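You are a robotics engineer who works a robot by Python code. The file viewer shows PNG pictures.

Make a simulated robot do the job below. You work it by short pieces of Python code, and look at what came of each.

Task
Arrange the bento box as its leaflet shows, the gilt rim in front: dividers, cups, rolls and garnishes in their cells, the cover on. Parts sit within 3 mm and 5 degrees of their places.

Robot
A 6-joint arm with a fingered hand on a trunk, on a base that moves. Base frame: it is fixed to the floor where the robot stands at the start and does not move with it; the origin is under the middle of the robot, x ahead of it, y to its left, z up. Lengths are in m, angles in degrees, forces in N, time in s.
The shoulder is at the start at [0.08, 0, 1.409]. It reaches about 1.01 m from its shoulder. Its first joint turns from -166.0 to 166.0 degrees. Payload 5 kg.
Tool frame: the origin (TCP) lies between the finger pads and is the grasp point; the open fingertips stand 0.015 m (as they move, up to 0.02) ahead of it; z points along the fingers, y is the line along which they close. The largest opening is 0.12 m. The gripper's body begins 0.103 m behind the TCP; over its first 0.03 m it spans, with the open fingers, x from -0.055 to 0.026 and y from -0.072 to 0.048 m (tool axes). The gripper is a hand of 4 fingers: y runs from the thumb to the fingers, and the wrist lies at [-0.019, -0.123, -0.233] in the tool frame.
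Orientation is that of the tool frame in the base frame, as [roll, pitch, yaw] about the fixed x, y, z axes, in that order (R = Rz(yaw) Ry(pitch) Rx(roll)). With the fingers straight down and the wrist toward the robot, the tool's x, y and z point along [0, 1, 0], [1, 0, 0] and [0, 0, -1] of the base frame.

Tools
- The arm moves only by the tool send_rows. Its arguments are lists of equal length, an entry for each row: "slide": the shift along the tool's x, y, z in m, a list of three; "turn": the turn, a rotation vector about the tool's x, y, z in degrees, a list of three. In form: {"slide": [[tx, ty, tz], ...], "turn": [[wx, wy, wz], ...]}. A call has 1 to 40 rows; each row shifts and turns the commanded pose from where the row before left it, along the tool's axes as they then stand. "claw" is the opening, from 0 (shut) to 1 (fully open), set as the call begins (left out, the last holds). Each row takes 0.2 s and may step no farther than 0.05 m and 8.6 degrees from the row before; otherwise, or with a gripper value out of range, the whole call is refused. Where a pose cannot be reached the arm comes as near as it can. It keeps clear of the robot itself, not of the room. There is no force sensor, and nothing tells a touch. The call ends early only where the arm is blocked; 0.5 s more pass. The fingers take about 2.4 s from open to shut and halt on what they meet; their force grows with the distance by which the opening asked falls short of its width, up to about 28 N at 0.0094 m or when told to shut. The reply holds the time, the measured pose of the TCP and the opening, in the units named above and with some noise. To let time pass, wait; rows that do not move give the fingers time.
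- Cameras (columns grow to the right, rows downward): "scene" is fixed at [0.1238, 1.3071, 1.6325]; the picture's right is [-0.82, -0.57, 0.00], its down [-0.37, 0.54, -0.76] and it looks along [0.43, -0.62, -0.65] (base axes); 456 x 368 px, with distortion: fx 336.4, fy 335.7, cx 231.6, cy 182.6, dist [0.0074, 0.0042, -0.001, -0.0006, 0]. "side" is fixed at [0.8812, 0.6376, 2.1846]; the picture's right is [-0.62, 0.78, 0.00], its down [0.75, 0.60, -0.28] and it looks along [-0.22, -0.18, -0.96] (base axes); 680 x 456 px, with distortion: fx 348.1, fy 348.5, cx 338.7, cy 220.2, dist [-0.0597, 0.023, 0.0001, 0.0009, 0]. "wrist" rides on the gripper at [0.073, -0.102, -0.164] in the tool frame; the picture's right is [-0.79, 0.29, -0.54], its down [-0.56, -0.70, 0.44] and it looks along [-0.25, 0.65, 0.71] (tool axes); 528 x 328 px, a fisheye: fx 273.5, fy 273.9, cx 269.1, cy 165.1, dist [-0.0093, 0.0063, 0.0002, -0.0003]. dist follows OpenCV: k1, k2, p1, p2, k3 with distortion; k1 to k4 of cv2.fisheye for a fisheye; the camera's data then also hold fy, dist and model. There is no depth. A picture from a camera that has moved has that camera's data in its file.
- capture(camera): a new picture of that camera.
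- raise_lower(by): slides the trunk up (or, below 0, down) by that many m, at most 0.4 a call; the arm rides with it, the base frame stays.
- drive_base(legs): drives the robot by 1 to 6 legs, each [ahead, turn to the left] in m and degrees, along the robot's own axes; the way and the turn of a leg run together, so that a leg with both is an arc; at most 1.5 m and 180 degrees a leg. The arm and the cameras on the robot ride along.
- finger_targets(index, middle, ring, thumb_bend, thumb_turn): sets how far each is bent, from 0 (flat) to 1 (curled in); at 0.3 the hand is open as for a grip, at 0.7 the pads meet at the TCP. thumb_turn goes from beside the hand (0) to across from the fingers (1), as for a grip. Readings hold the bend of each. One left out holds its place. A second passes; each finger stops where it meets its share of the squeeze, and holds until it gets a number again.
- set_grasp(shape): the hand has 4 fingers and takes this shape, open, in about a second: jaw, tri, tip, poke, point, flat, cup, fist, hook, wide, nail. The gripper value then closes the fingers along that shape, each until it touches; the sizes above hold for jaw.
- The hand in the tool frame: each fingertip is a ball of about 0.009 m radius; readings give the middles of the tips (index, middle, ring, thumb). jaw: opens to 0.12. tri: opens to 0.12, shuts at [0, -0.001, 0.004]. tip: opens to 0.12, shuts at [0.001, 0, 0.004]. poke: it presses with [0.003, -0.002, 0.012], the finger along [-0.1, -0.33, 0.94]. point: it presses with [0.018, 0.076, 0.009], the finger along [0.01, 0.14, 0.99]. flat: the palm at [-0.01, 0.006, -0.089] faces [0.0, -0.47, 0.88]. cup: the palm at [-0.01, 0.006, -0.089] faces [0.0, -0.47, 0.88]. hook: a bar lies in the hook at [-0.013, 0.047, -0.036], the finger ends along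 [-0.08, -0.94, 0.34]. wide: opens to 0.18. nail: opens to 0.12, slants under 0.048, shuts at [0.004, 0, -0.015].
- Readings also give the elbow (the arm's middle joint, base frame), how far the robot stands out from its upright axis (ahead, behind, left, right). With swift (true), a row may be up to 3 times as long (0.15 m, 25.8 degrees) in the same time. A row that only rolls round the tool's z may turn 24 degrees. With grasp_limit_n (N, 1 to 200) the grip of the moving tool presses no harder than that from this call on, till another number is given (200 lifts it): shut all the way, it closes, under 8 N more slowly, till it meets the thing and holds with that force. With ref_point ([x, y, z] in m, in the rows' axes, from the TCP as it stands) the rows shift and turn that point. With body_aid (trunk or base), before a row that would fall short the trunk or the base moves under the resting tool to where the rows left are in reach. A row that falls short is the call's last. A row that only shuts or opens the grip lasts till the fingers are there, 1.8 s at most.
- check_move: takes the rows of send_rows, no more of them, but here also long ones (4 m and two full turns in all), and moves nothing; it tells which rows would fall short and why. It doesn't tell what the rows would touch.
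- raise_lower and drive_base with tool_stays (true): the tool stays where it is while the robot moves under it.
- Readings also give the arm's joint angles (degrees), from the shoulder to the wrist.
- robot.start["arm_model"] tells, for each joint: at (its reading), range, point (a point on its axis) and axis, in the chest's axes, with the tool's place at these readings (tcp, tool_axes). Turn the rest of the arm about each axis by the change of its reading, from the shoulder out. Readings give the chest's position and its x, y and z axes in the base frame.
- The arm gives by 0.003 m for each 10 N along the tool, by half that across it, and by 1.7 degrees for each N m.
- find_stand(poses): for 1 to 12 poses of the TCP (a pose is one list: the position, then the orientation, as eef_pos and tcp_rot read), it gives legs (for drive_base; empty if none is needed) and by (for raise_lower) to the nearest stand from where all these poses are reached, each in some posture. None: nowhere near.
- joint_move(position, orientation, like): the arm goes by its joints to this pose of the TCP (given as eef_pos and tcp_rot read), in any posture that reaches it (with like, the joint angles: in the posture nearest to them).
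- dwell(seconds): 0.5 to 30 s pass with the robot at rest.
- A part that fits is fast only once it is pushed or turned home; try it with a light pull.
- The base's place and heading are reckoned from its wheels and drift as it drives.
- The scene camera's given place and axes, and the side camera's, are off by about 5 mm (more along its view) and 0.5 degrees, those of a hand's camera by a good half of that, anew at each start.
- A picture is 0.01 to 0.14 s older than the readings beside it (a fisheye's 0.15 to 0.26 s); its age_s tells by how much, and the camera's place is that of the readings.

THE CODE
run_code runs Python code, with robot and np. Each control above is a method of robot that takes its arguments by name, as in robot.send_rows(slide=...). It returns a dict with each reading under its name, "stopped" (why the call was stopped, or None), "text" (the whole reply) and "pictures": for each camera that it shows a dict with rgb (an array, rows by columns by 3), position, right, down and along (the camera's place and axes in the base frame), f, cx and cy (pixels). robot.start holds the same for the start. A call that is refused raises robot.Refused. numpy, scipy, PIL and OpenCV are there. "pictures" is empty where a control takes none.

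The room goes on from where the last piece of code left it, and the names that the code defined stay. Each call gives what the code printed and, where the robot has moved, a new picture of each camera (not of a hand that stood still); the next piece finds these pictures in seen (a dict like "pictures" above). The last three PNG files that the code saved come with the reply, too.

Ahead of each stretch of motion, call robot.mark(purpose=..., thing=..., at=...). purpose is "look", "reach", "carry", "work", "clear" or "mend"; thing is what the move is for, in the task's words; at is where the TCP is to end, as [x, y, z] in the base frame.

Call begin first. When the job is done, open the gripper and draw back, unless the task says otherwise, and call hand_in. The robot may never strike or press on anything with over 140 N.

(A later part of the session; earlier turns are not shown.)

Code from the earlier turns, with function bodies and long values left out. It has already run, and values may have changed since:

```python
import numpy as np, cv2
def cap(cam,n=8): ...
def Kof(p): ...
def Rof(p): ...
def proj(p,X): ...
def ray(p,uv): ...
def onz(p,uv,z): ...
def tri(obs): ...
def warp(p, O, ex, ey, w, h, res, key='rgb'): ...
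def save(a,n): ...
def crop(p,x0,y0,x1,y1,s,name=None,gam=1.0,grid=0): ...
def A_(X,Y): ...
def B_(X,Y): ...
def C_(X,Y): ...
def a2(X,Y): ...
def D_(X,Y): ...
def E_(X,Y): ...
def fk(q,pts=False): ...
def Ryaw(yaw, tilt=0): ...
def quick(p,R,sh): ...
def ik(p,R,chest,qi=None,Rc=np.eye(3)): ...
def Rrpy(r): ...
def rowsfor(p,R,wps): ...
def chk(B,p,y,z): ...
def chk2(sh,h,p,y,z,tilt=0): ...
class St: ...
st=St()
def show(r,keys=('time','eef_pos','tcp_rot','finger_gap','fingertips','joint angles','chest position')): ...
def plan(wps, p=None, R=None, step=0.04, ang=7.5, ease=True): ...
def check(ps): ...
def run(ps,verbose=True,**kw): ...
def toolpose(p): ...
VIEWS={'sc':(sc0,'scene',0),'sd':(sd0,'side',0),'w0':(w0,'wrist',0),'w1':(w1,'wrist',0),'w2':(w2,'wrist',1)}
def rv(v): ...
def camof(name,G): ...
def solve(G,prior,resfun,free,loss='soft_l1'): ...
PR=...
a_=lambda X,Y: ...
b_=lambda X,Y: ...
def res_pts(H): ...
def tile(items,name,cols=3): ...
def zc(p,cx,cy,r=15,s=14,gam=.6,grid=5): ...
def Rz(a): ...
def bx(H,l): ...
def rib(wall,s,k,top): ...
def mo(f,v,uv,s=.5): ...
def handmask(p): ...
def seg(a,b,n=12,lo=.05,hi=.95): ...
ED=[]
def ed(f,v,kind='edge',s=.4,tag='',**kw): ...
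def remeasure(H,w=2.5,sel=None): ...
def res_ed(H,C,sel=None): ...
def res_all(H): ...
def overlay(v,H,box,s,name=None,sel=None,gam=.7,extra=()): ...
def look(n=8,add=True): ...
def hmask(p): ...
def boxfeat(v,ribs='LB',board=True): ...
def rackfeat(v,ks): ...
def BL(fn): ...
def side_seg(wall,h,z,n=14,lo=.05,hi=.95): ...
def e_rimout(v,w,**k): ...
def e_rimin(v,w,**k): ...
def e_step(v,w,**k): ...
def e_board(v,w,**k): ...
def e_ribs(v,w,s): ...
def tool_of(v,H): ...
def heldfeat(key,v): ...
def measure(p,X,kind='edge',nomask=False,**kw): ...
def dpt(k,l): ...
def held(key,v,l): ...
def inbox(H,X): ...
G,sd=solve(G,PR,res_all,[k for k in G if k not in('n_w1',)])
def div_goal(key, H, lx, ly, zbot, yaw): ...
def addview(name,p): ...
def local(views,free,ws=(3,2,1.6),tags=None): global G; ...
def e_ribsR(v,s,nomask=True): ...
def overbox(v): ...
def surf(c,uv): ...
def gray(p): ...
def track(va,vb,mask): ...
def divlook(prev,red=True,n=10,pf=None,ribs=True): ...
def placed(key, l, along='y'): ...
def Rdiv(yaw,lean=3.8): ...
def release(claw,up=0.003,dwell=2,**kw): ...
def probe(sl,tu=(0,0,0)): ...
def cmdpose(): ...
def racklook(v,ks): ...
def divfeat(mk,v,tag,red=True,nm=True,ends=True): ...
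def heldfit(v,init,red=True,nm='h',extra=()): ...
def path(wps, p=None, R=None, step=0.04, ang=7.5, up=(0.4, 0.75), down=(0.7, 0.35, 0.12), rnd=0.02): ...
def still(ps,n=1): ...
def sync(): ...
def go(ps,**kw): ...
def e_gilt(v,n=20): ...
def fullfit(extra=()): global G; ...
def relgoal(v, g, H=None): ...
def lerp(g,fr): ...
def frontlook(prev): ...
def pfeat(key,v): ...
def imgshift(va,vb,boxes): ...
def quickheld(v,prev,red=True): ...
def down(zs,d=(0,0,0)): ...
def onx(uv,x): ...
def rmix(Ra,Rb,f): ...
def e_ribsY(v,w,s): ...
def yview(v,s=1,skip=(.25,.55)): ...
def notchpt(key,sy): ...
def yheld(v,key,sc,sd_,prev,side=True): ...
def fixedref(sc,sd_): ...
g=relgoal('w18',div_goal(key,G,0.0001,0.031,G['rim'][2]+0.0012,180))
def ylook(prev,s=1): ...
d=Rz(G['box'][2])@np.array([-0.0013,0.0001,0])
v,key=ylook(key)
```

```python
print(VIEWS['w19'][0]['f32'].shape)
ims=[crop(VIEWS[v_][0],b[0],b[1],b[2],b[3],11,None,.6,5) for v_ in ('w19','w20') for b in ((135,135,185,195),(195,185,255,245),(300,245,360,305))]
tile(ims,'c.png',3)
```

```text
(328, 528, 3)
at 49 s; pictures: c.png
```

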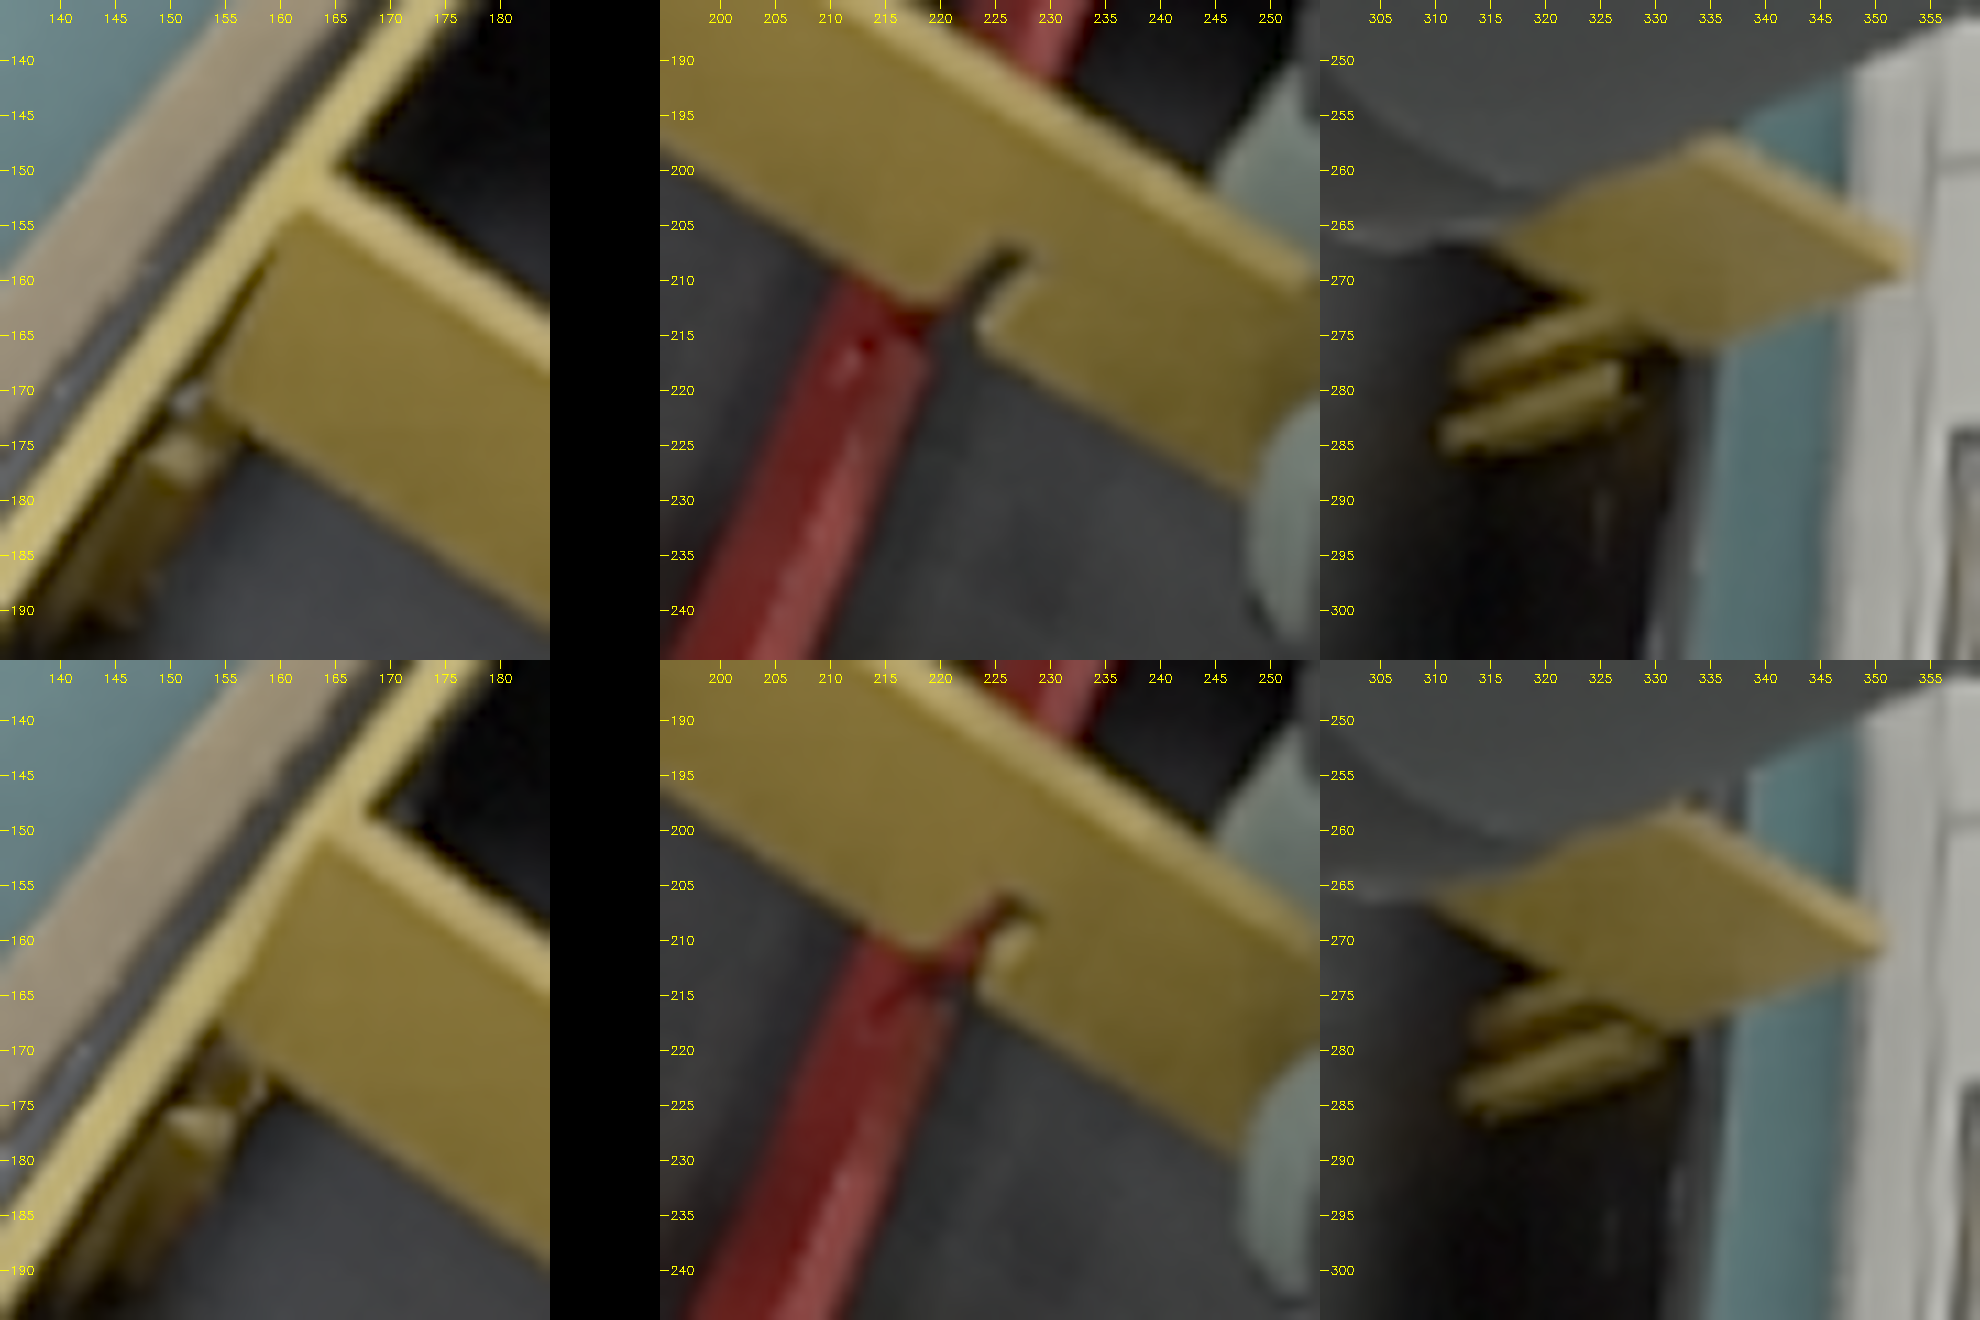

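```python
go(still(down((0.0015,0.004,0.007,0.010),(0.0002,0.0007,0))))
def ylook2(prev,s=1):
    v=look(10); sc,sd_='sc'+v,'sd'+v; VIEWS[sc]=(cap('scene',10),'scene',0); VIEWS[sd_]=(cap('side',10),'side',0); key='h_'+v
    yview(v,s); local([v],['n_'+v],ws=(3.5,2,1.5))
    G[key]=G[prev].copy(); PR[key]=(G[prev].copy(),np.array([.0005,.001,.001,2,2,1]))
    ch=np.array([-.7,-.3,.8]); E=lambda l,vv=v,s=.3,**k:ed(held(key,v,l),vv,tag=key,s=s,**k)
    E(seg([-1,.88,0],[-1,.45,0],12)); E(seg([1,.9,1],[1,.25,1],16),chan=np.array([-.4,-.5,-.1]),mincon=6)
    E(seg([-1,-1,0],[-1,-1,1],4,.6,.9),nomask=True); E(seg([1,-.78,1],[1,-1,1],4,.2,.85),nomask=True,chan=ch,mincon=6)
    E(seg([-1,.92,1],[-1,.3,1],8),sc,.3,mincon=6)
    local([v,sc],[key],tags=[key],ws=(4,2,1.5))
    print(inbox(G,held(key,v,[[0,1,0],[0,-1,0],[0,1,1],[0,-1,1]])(G))); print(tool_of(v,G)[0]-st.p)
    overlay(v,G,(130,120,380,320),6,'b.png',gam=.55); return v,key
v,key=ylook2(key)
```

```text
stopped: None {'time': 50.1, 'eef_pos': [0.6692, 0.7876, 0.8494], 'tcp_rot': [173.3, -0.7, -179.9], 'finger_gap': 0.0, 'fingertips': [[0.012, 0.0065, 0.0045], [-0.011, 0.0059, 0.0053], [-0.0343, -0.0055, -0.0783], [0.0012, -0.0109, 0.0042]], 'joint angles': [-72.8, 9.5, 0.0, 95.7, 35.0, -78.6, -52.2], 'chest position': [0.2698, 0.4232, 1.4081]}
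  cmd [0.6687 0.7876 0.8482] err mm [ 0.5 -0.   1.2] deg [ 0.16  0.03 -0.22]
w21 cam-derived tool [0.6689 0.7865 0.8476] minus cmd mm [ 0.2 -1.1 -0.6] deg [ 0.24  0.08 -0.18]
resid [('gilt', 20, 0.08), ('gilt', 20, -0.23), ('boardF', 16, -0.22), ('rimoutL', 8, -0.07), ('rimoutB', 5, -0.18), ('rib', 3, 0.23), ('pF', 8, -0.03), ('pF', 8, 0.3), ('pB', 6, 0.28), ('pB', 8, -0.19)]
n_w21 [ 0.0024  0.0017 -0.0001 -0.0424 -0.0662  0.0177] sd [0.0001 0.0002 0.0001 0.0874 0.0704 0.0418]
resid [('h_w21', 12, 0.0), ('h_w21', 15, 0.0), ('h_w21', 4, -0.02), ('h_w21', 8, 0.02)]
h_w21 [-0.0005 -0.0029  0.0076  6.6817  4.0271 -0.291 ] sd [0.0005 0.0004 0.0006 0.2926 0.5312 0.4041]
[[-0.0932  0.0317  0.8353]
 [ 0.0915  0.0313  0.8201]
 [-0.0912  0.0317  0.8592]
 [ 0.0934  0.0313  0.844 ]]
[ 0.0026  0.0006 -0.0006]
at 50 s; pictures: scene, wrist, side, b.png
```

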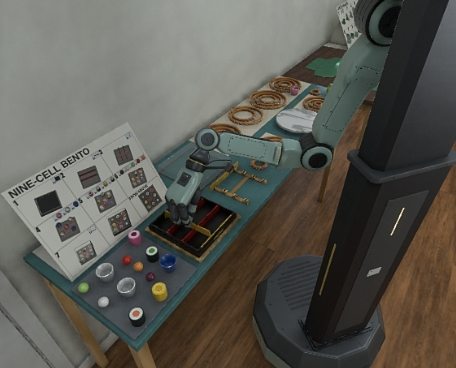

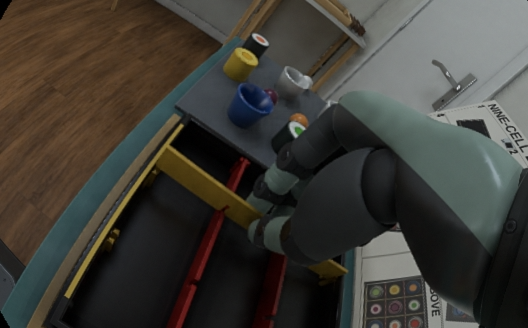

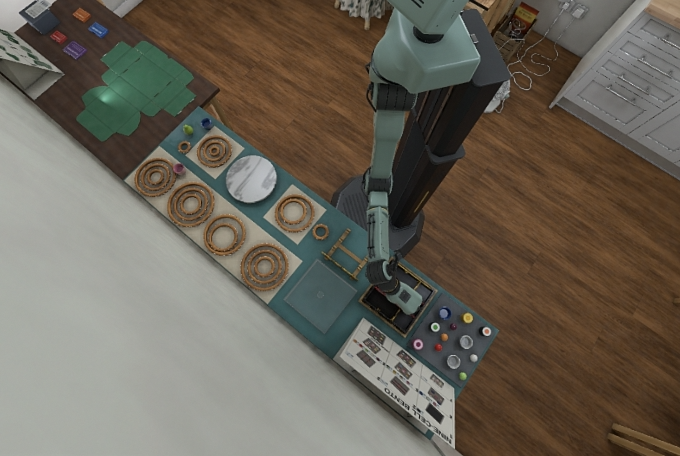

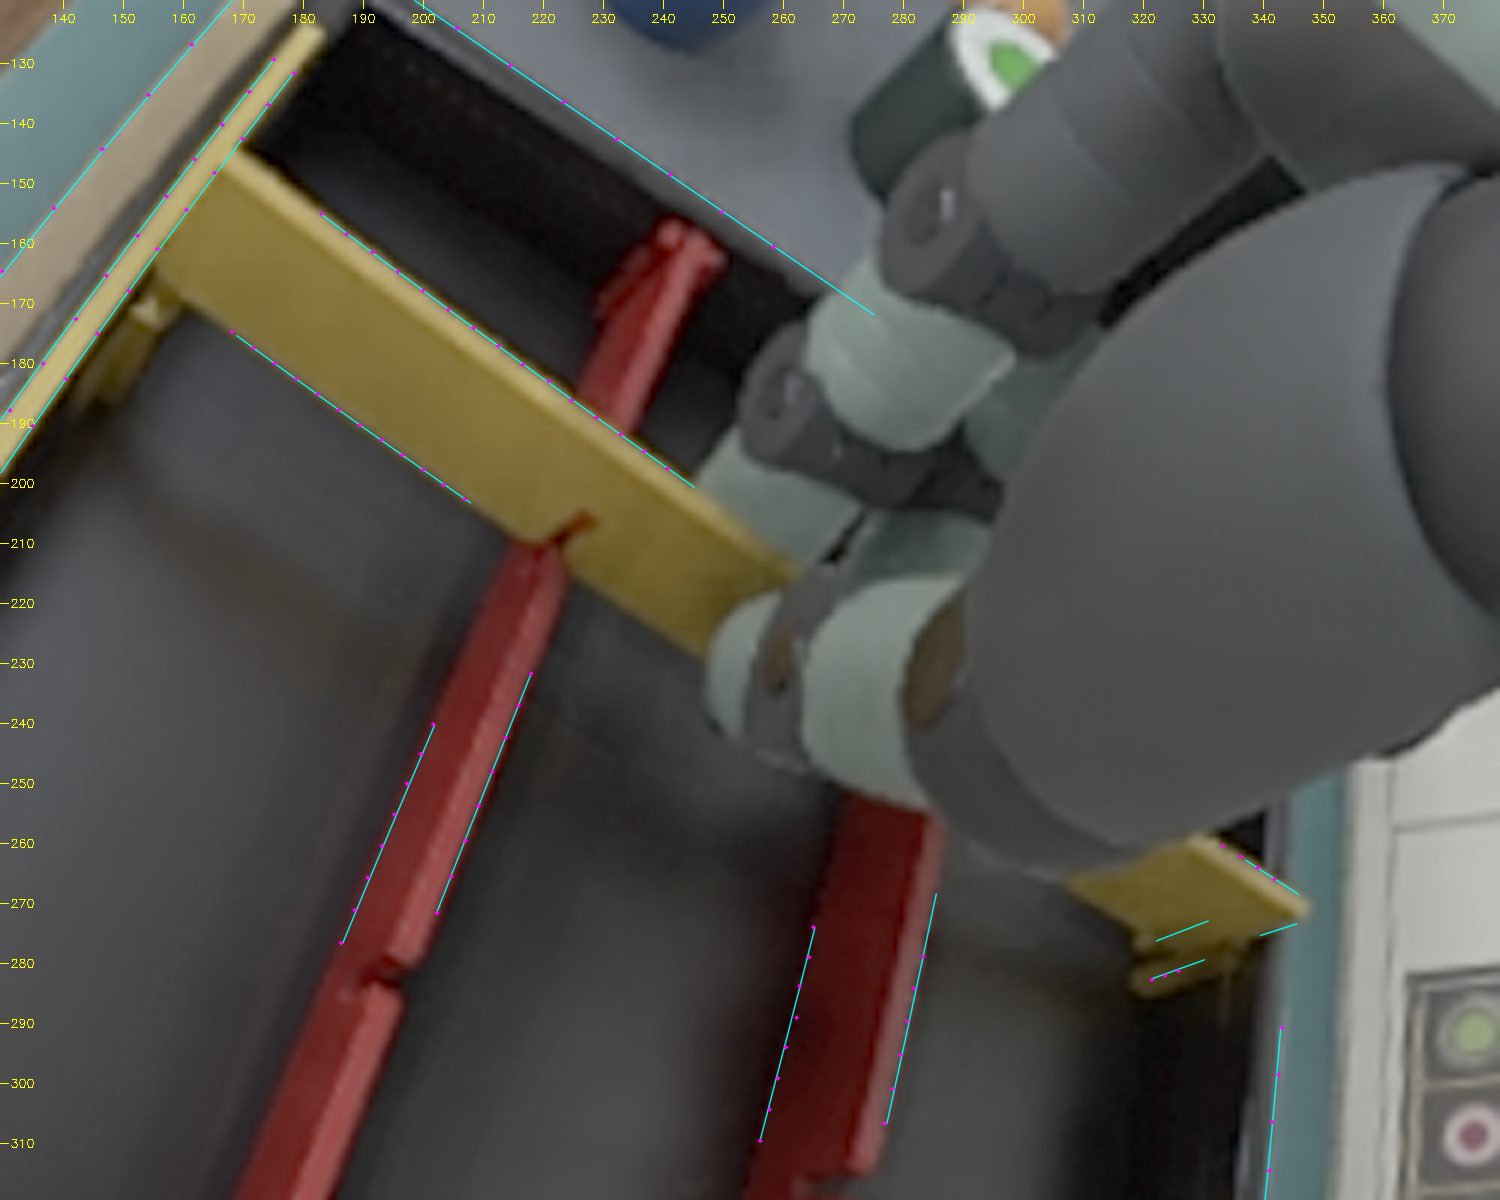

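```python
robot.mark(purpose='mend',thing='first yellow divider',at=[0.672,0.788,0.851])
go(still([(st.p+[0.0009,-0.0002,0.002],st.R),(st.p+[0.0018,-0.0003,0.003],st.R)],2)); v,key=ylook2(key)
```

```text
stopped: None {'time': 51.1, 'eef_pos': [0.671, 0.7869, 0.8505], 'tcp_rot': [173.3, -0.6, -179.8], 'finger_gap': 0.0, 'fingertips': [[0.012, 0.0065, 0.0045], [-0.011, 0.0059, 0.0053], [-0.0343, -0.0055, -0.0783], [0.0012, -0.0109, 0.0042]], 'joint angles': [-72.5, 9.7, 0.0, 95.9, 35.1, -79.0, -52.3], 'chest position': [0.2696, 0.4234, 1.4081]}
  cmd [0.6705 0.7873 0.8512] err mm [ 0.5 -0.4 -0.7] deg [ 0.16 -0.07 -0.12]
w22 cam-derived tool [0.6715 0.7858 0.8501] minus cmd mm [ 0.9 -1.5 -1.1] deg [ 0.17 -0.07 -0.1 ]
resid [('gilt', 20, 0.06), ('gilt', 20, -0.2), ('boardF', 16, -0.23), ('rimoutL', 8, 0.2), ('rimoutB', 5, -0.5), ('rib', 2, -0.3), ('rib', 5, 0.02), ('pF', 8, -0.07), ('pF', 8, 0.25), ('pB', 7, 0.29), ('pB', 8, -0.19)]
n_w22 [ 0.0007  0.0022 -0.0007  0.0693  0.0904 -0.05  ] sd [0.0001 0.0002 0.0001 0.085  0.0711 0.0412]
resid [('h_w22', 12, -0.0), ('h_w22', 15, 0.01), ('h_w22', 3, 0.04), ('h_w22', 4, -0.02), ('h_w22', 8, -0.02)]
h_w22 [-0.0005 -0.0027  0.0081  6.8842  1.8051 -0.3382] sd [0.0005 0.0002 0.0003 0.2917 0.2298 0.1596]
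[[-0.0921  0.0318  0.833 ]
 [ 0.0929  0.0312  0.8251]
 [-0.0911  0.0319  0.857 ]
 [ 0.094   0.0313  0.849 ]]
[ 0.0017  0.0007 -0.0018]
at 51 s; pictures: scene, wrist, side, b.png
```

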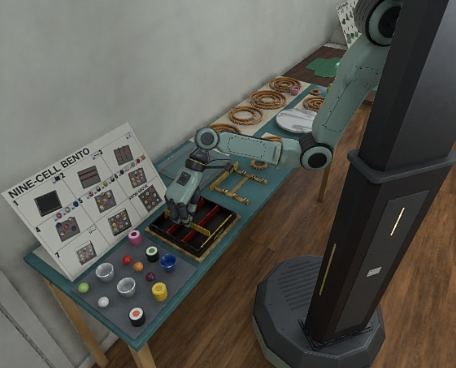

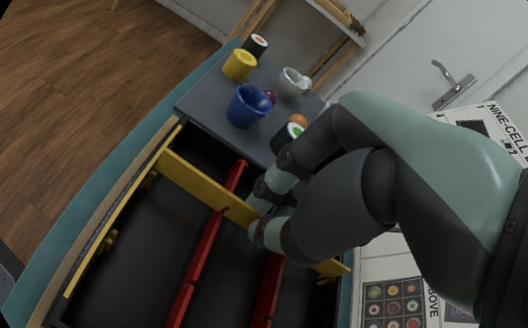

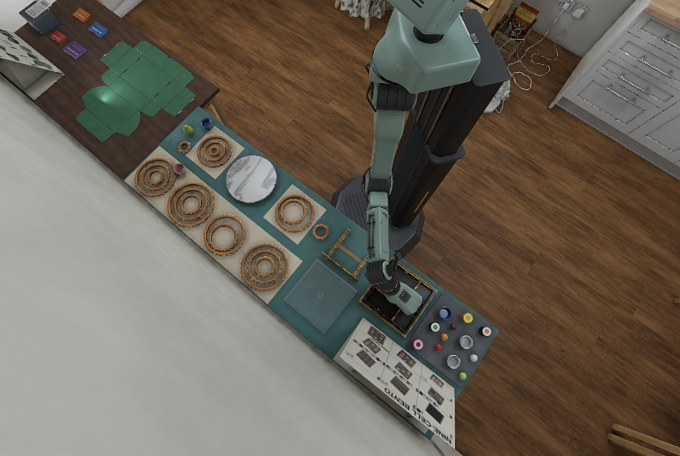

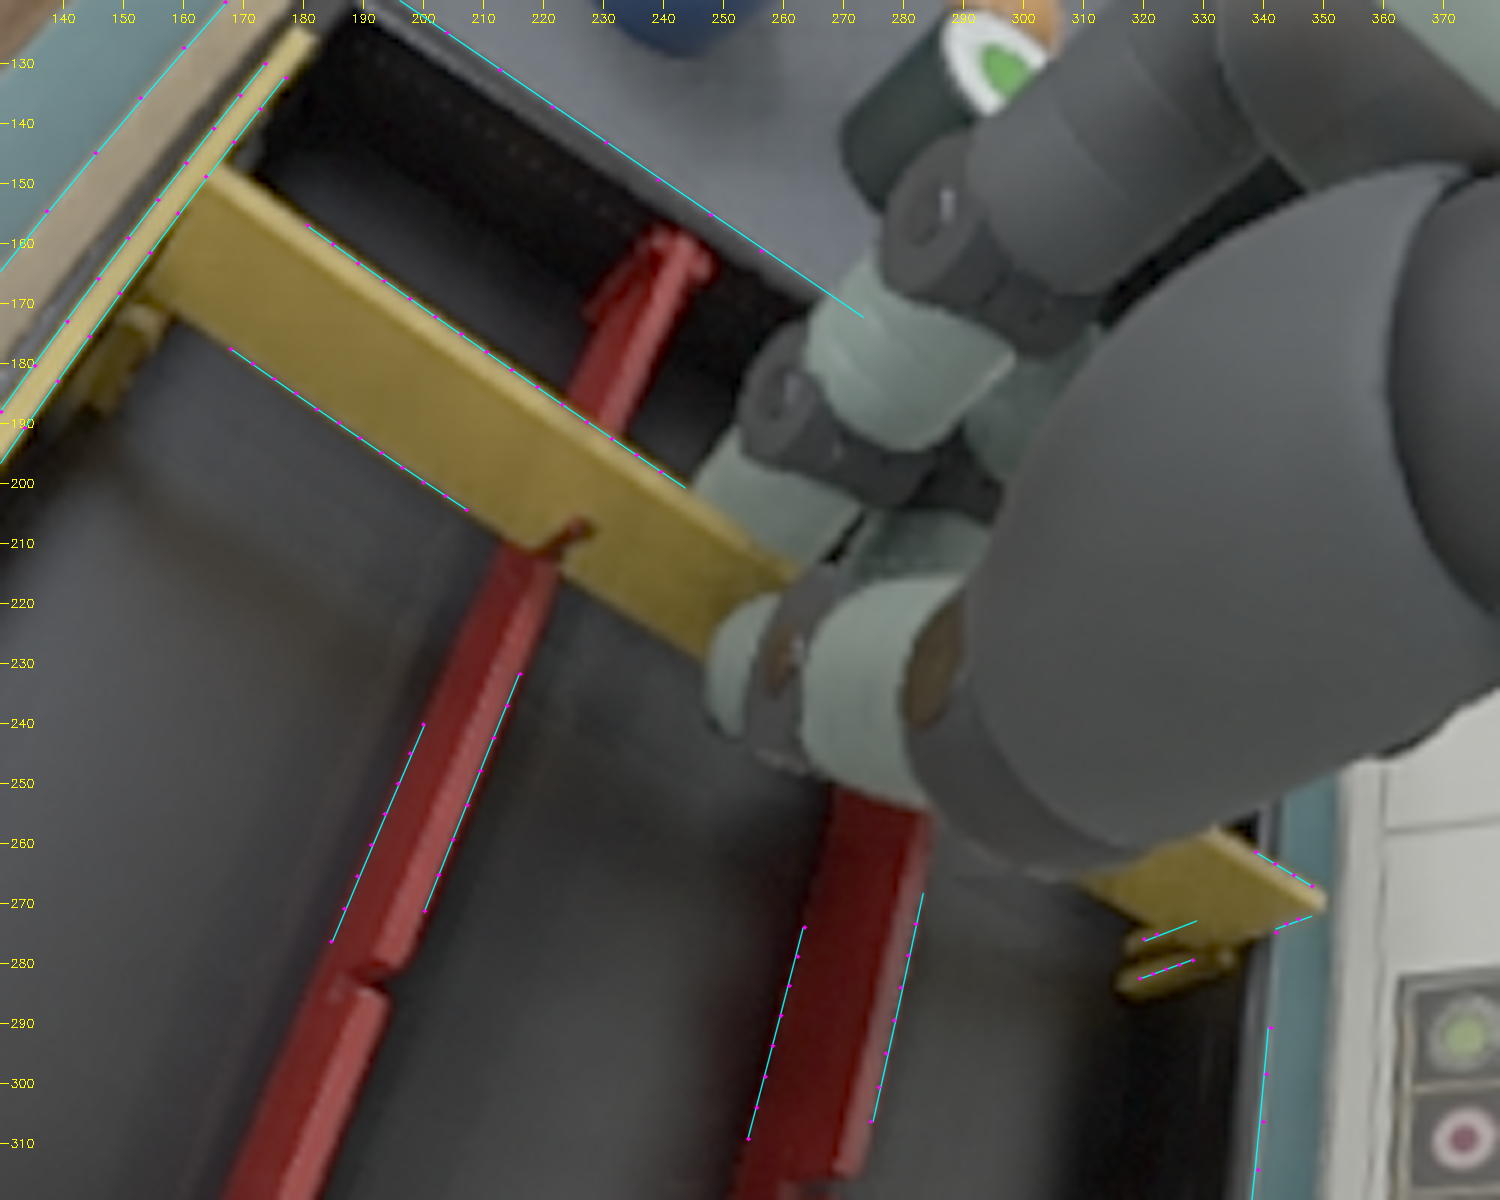

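```python
robot.mark(purpose='carry',thing='first yellow divider',at=[0.671,0.787,0.829])
def about(p,R,ref,rot): R2=R@rv(rot); return p+R@np.array(ref)-R2@np.array(ref),R2
ps=[]
for f,z in ((.5,0.0015),(1,0.004),(1,0.008)):
    p2,R2=about(st.p,st.R,[0,-0.003,0.02],[0,-1.6*f,0]); ps.append((p2+[0,-0.0007,-z],R2))
go(still(ps)); v,key=ylook2(key)
```

```text
stopped: None {'time': 52.0, 'eef_pos': [0.67, 0.7866, 0.8427], 'tcp_rot': [173.3, 0.6, -179.9], 'finger_gap': 0.0, 'fingertips': [[0.012, 0.0065, 0.0045], [-0.011, 0.0059, 0.0053], [-0.0343, -0.0055, -0.0783], [0.0012, -0.0109, 0.0042]], 'joint angles': [-73.1, 8.9, 0.0, 95.7, 34.2, -77.2, -53.2], 'chest position': [0.2706, 0.4241, 1.4091]}
  cmd [0.67   0.7866 0.8432] err mm [ 0.  -0.  -0.5] deg [ 0.16  0.32 -0.03]
w23 cam-derived tool [0.6696 0.7882 0.8407] minus cmd mm [-0.4  1.6 -2.5] deg [0.04 0.28 0.09]
resid [('gilt', 20, 0.04), ('gilt', 20, -0.21), ('boardF', 16, -0.2), ('rimoutL', 8, 0.03), ('rimoutB', 5, -0.29), ('rib', 1, -0.42), ('rib', 5, 0.14), ('pF', 8, -0.02), ('pF', 8, 0.4), ('pB', 6, 0.27), ('pB', 8, -0.18)]
n_w23 [ 0.0018 -0.0001  0.0025 -0.0511 -0.0115 -0.0238] sd [0.0001 0.0002 0.0001 0.0857 0.0689 0.0405]
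resid [('h_w23', 12, -0.01), ('h_w23', 15, 0.0), ('h_w23', 3, 0.02), ('h_w23', 4, 0.0), ('h_w23', 8, -0.0)]
h_w23 [-0.0006 -0.0027  0.008   6.6473  1.7685 -0.526 ] sd [0.0005 0.0002 0.0003 0.2896 0.2284 0.1571]
[[-0.0924  0.0315  0.8247]
 [ 0.0928  0.0316  0.8212]
 [-0.092   0.0316  0.8487]
 [ 0.0932  0.0317  0.8452]]
[ 0.0014  0.0015 -0.    ]
at 52 s; pictures: scene, wrist, side, b.png
```

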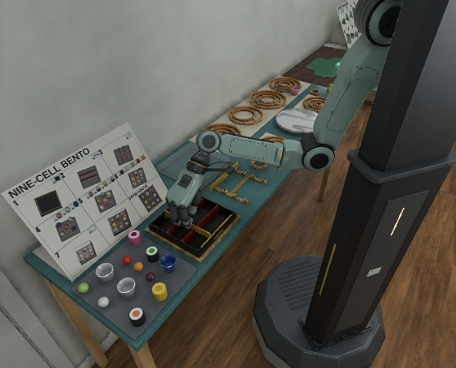

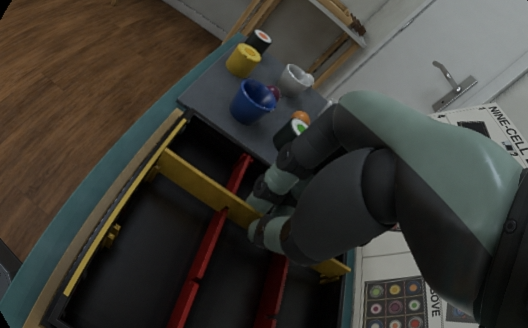

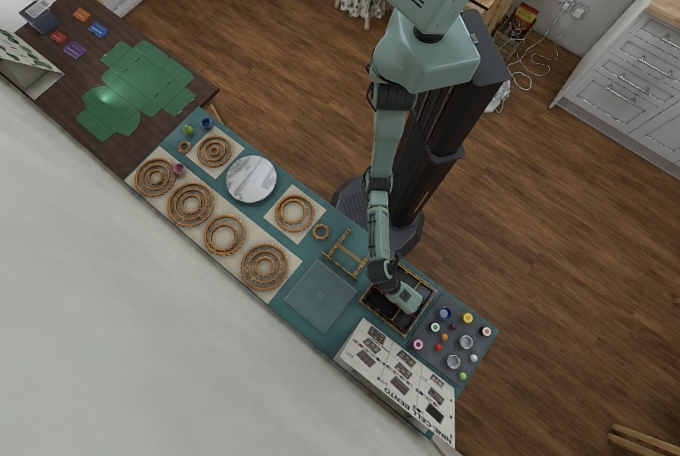

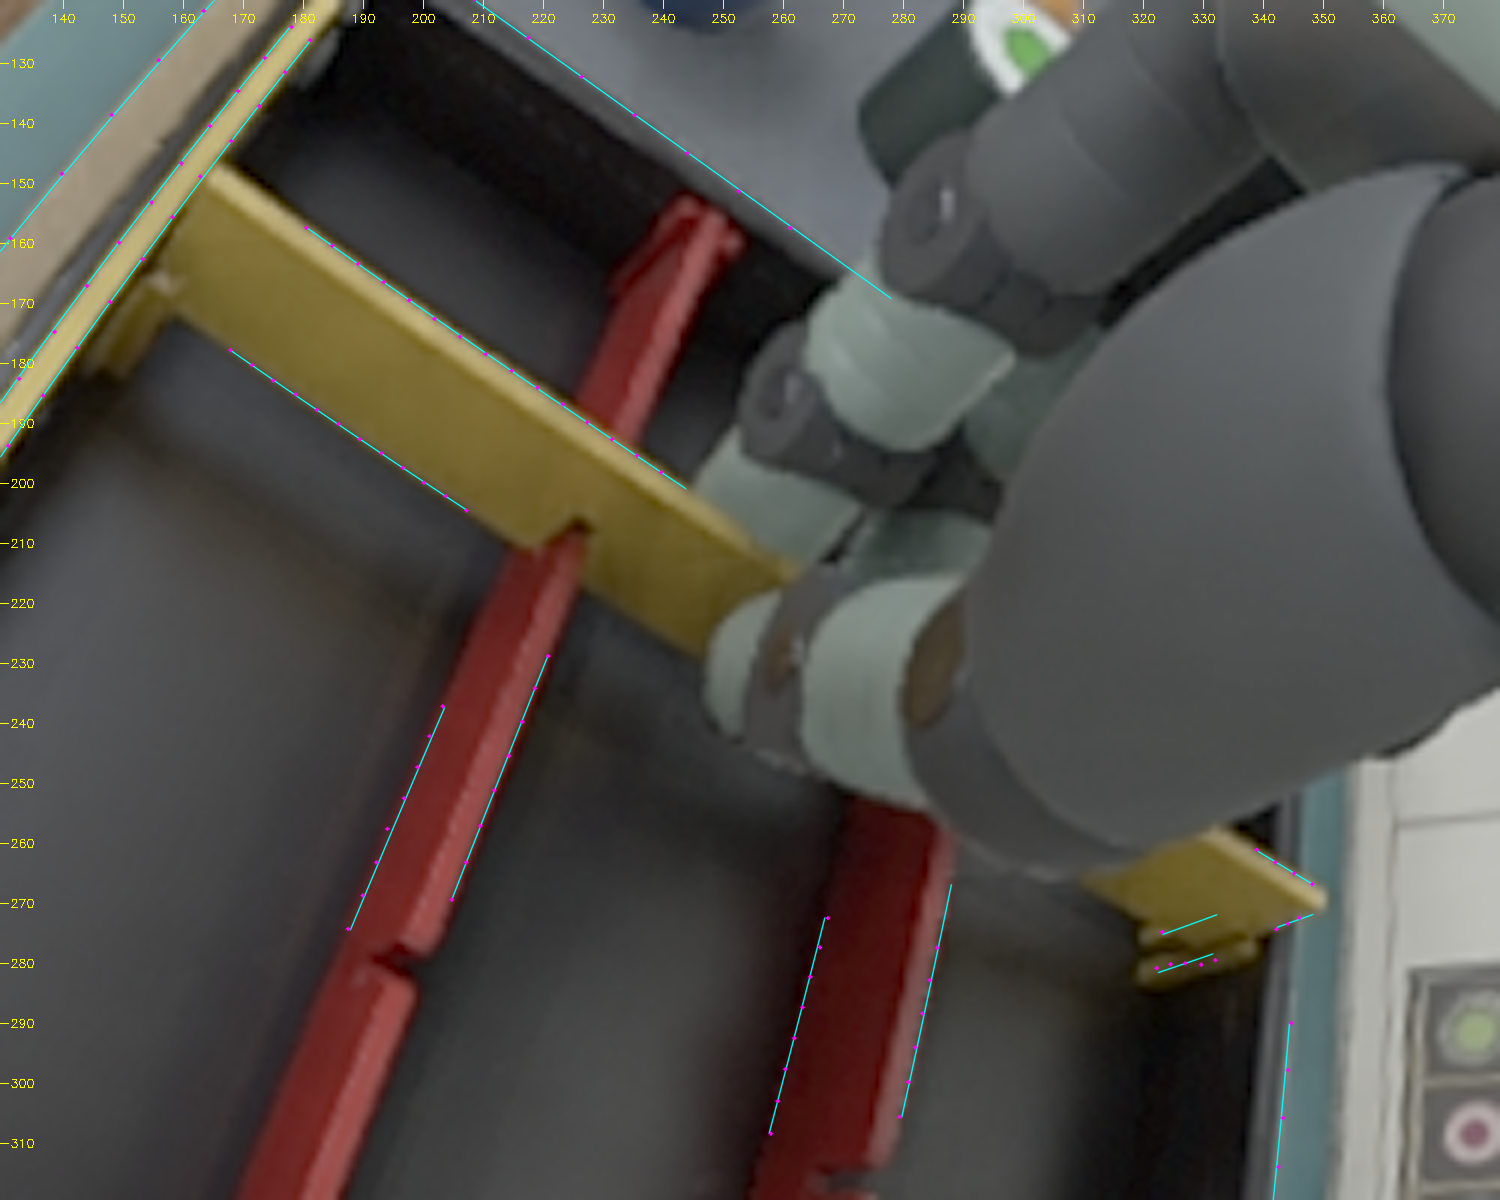

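```python
ps=[]
for f,z in ((.5,0.003),(1,0.008),(1,0.013),(1,0.0155)):
    p2,R2=about(st.p,st.R,[0,-0.003,0.012],[0,-1.0*f,0]); ps.append((p2+[0,-0.0005,-z],R2))
go(still(ps)); v=look(10); sc='sc'+v; VIEWS[sc]=(cap('scene',10),'scene',0)
def ypl(key,v,sc,s):
    yview(v,s); ED[:]=[e for e in ED if not(e['v']==v and e['tag']=='rib')]; local([v],['n_'+v],ws=(3.5,2,1.5))
    G[key]=np.array([0.031*s,0,0.833,0.833,0]); PR[key]=(G[key].copy(),np.array([.0005,.0004,.01,.01,2]))
    E=lambda l,vv=v,**k:ed(placed(key,l,'x'),vv,tag=key,s=.3,**k)
    E(seg([-1,.86,0],[-1,.5,0],12),mincon=5); E(seg([1,.88,1],[1,.4,1],14),chan=np.array([-.4,-.5,-.1]),mincon=6); E(seg([1,-.78,1],[1,-.92,1],4,.1,.9),nomask=True,chan=np.array([-.4,-.5,-.1]),mincon=6)
    local([v],[key],tags=[key],ws=(3,2,1.5)); print(tool_of(v,G)[0]-st.p); overlay(v,G,(130,110,380,320),6,'b.png',gam=.55)
ypl('pL',v,sc,1)
```

```text
stopped: None {'time': 53.1, 'eef_pos': [0.6689, 0.787, 0.8311], 'tcp_rot': [173.4, 1.9, -179.8], 'finger_gap': 0.0, 'fingertips': [[0.012, 0.0065, 0.0045], [-0.011, 0.0059, 0.0053], [-0.0343, -0.0055, -0.0783], [0.0012, -0.0109, 0.0042]], 'joint angles': [-73.4, 8.2, 0.0, 94.5, 33.9, -74.8, -54.7], 'chest position': [0.27, 0.423, 1.4091]}
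  cmd [0.6698 0.7861 0.8277] err mm [-0.9  0.9  3.4] deg [0.06 0.02 0.18]
w24 cam-derived tool [0.6696 0.7859 0.8297] minus cmd mm [-0.2 -0.3  2. ] deg [0.13 0.   0.18]
resid [('gilt', 20, 0.06), ('gilt', 20, -0.16), ('boardF', 16, -0.11), ('rimoutL', 7, 0.11), ('rimoutB', 5, -0.4), ('pF', 8, -0.04), ('pF', 8, 0.35), ('pB', 3, 0.28), ('pB', 7, -0.11)]
n_w24 [ 0.0018  0.0017 -0.0003 -0.0014  0.0914 -0.0328] sd [0.     0.0004 0.0001 0.0945 0.0677 0.0408]
resid [('pL', 12, 0.0), ('pL', 14, 0.0), ('pL', 4, -0.02)]
pL [0.031  0.     0.8342 0.8332 0.1518] sd [0.0005 0.0004 0.0006 0.0007 0.3349]
[0.0016 0.0014 0.0017]
at 53 s; pictures: scene, wrist, side, b.png
```

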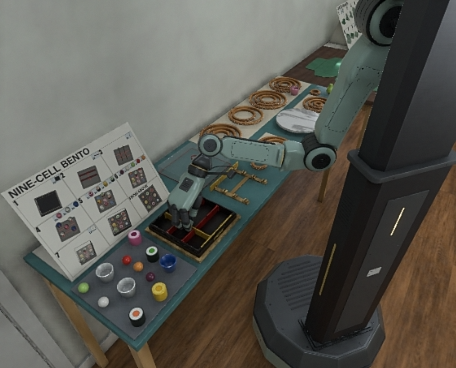

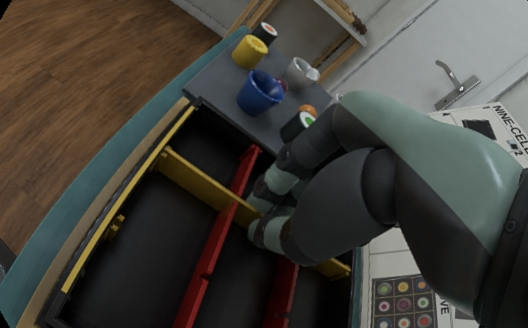

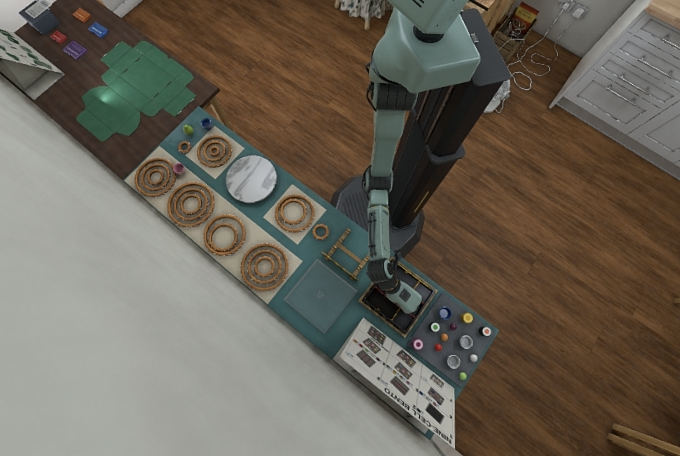

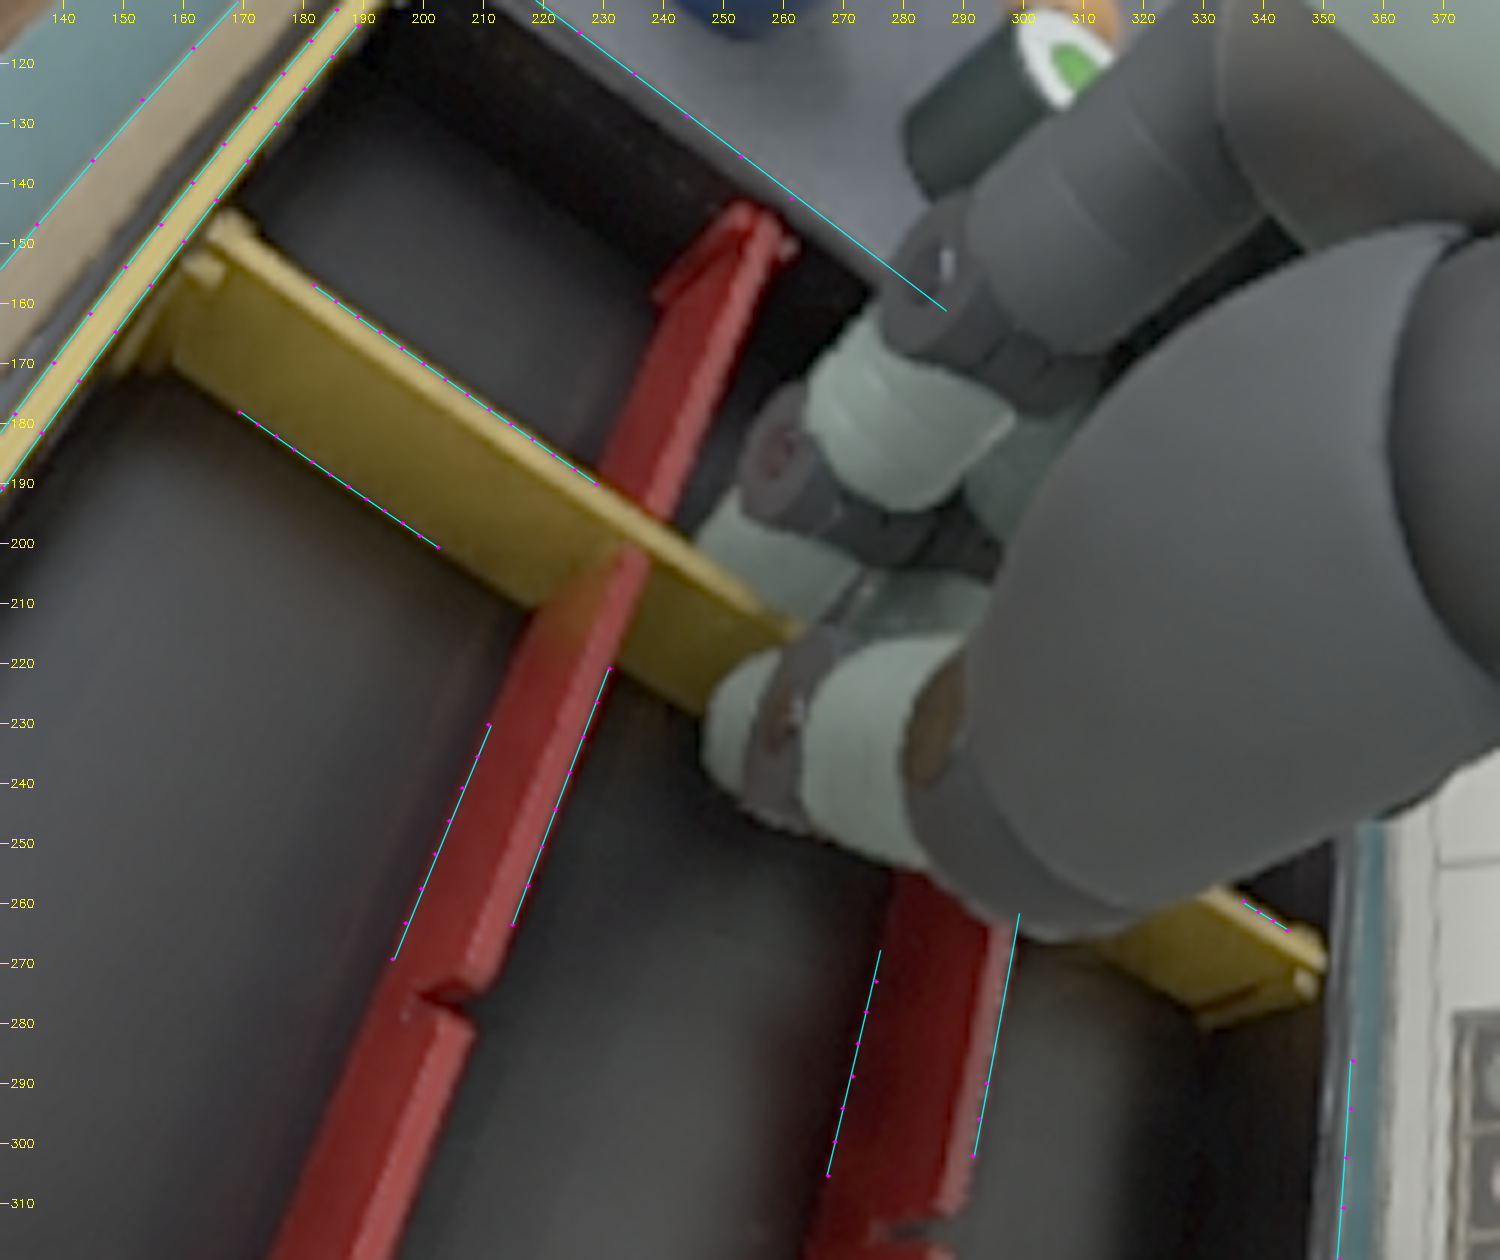

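```python
robot.mark(purpose='clear',thing='first yellow divider',at=[0.67,0.786,0.86])
ps=[(st.p+[0,0,0.002],st.R)]*2+[(st.p+[0,0,0.008],st.R),(st.p+[0,0,0.025],st.R)]
go(ps,claw=0.10); sync()
gp=np.array([0.7262,0.5060,0.8285]); gR=Rdiv(90.85,9)
robot.mark(purpose='reach',thing='second yellow divider',at=gp.round(3).tolist())
ps=path([(st.p+[0.002,-0.015,0.022],rmix(st.R,gR,.05)),(gp+[-0.004,0.025,0.05],gR),(gp+[0,0,0.036],gR),(gp+[0,0,0.014],gR)],up=(.5,),down=(.7,.45,.25,.1),rnd=0.012)
go(still(ps)); v=look(8)
def y2look(v):
    ed(dpt('y2',seg([-1,1,0],[-1,1,1],5,.2,.8)),v,tag='y2'); ed(dpt('y2',seg([-1,1,0],[-1,.82,0],4,.15,.85)),v,tag='y2'); ed(dpt('y2',seg([-1,.58,0],[-1,.1,0],10)),v,tag='y2')
    ed(dpt('y2',seg([-1,-1,0],[-1,-1,1],5,.2,.85)),v,tag='y2',nomask=True)
    ed(BL(lambda H:side_seg('R',H['board'][0],H['board'][1],14)),v,tag='boardR',s=.5,chan=np.array([-1,.3,.7]),mincon=4); e_ribs(v,'B',1); e_ribs(v,'B',-1)
    local([v],['n_'+v]); print(tool_of(v,G)[0]); overlay(v,G,(0,0,380,310),4,'a.png')
y2look(v)
```

```text
stopped: None {'time': 54.4, 'eef_pos': [0.6677, 0.7852, 0.8524], 'tcp_rot': [173.6, 1.8, -179.9], 'finger_gap': 0.0131, 'fingertips': [[0.0117, 0.0155, 0.0046], [-0.0115, 0.0144, 0.0049], [-0.0338, -0.0061, -0.0711], [0.0005, -0.0179, 0.0031]], 'joint angles': [-73.5, 8.4, 0.0, 98.2, 33.1, -78.1, -52.3], 'chest position': [0.2699, 0.4236, 1.4085]}
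  cmd [0.6698 0.7861 0.8527] err mm [-2.1 -0.9 -0.3] deg [-0.14  0.12  0.07]
commanded [0.67   0.7858 0.8521] [173.4938   1.9087 179.9759]
stopped: None {'time': 58.3, 'eef_pos': [0.7278, 0.5052, 0.8415], 'tcp_rot': [170.9, -0.1, 90.8], 'finger_gap': 0.0103, 'fingertips': [[0.0104, 0.0147, 0.005], [-0.0115, 0.0144, 0.0049], [-0.0329, -0.0085, -0.0652], [-0.0001, -0.0155, 0.0037]], 'joint angles': [-61.0, -16.8, 0.0, 120.9, -19.2, -61.8, 26.3], 'chest position': [0.27, 0.4237, 1.4085]}
  cmd [0.7262 0.506  0.8425] err mm [ 1.6 -0.8 -1. ] deg [ 0.1  -0.1  -0.05]
w25 cam-derived tool [0.7284 0.5056 0.841 ] minus cmd mm [ 2.2 -0.4 -1.5] deg [ 0.03 -0.23  0.07]
resid [('y2', 5, -0.07), ('y2', 4, -0.17), ('y2', 10, -0.05), ('y2', 5, 0.05), ('boardR', 11, -0.2), ('rib', 2, 0.81), ('rib', 4, -0.33), ('rib', 4, -0.4)]
n_w25 [ 0.0006 -0.0003 -0.0012  0.0419  0.0441 -0.1884] sd [0.0002 0.0001 0.0003 0.0915 0.0964 0.0429]
[0.729  0.5054 0.8398]
at 58 s; pictures: scene, wrist, side, a.png
```

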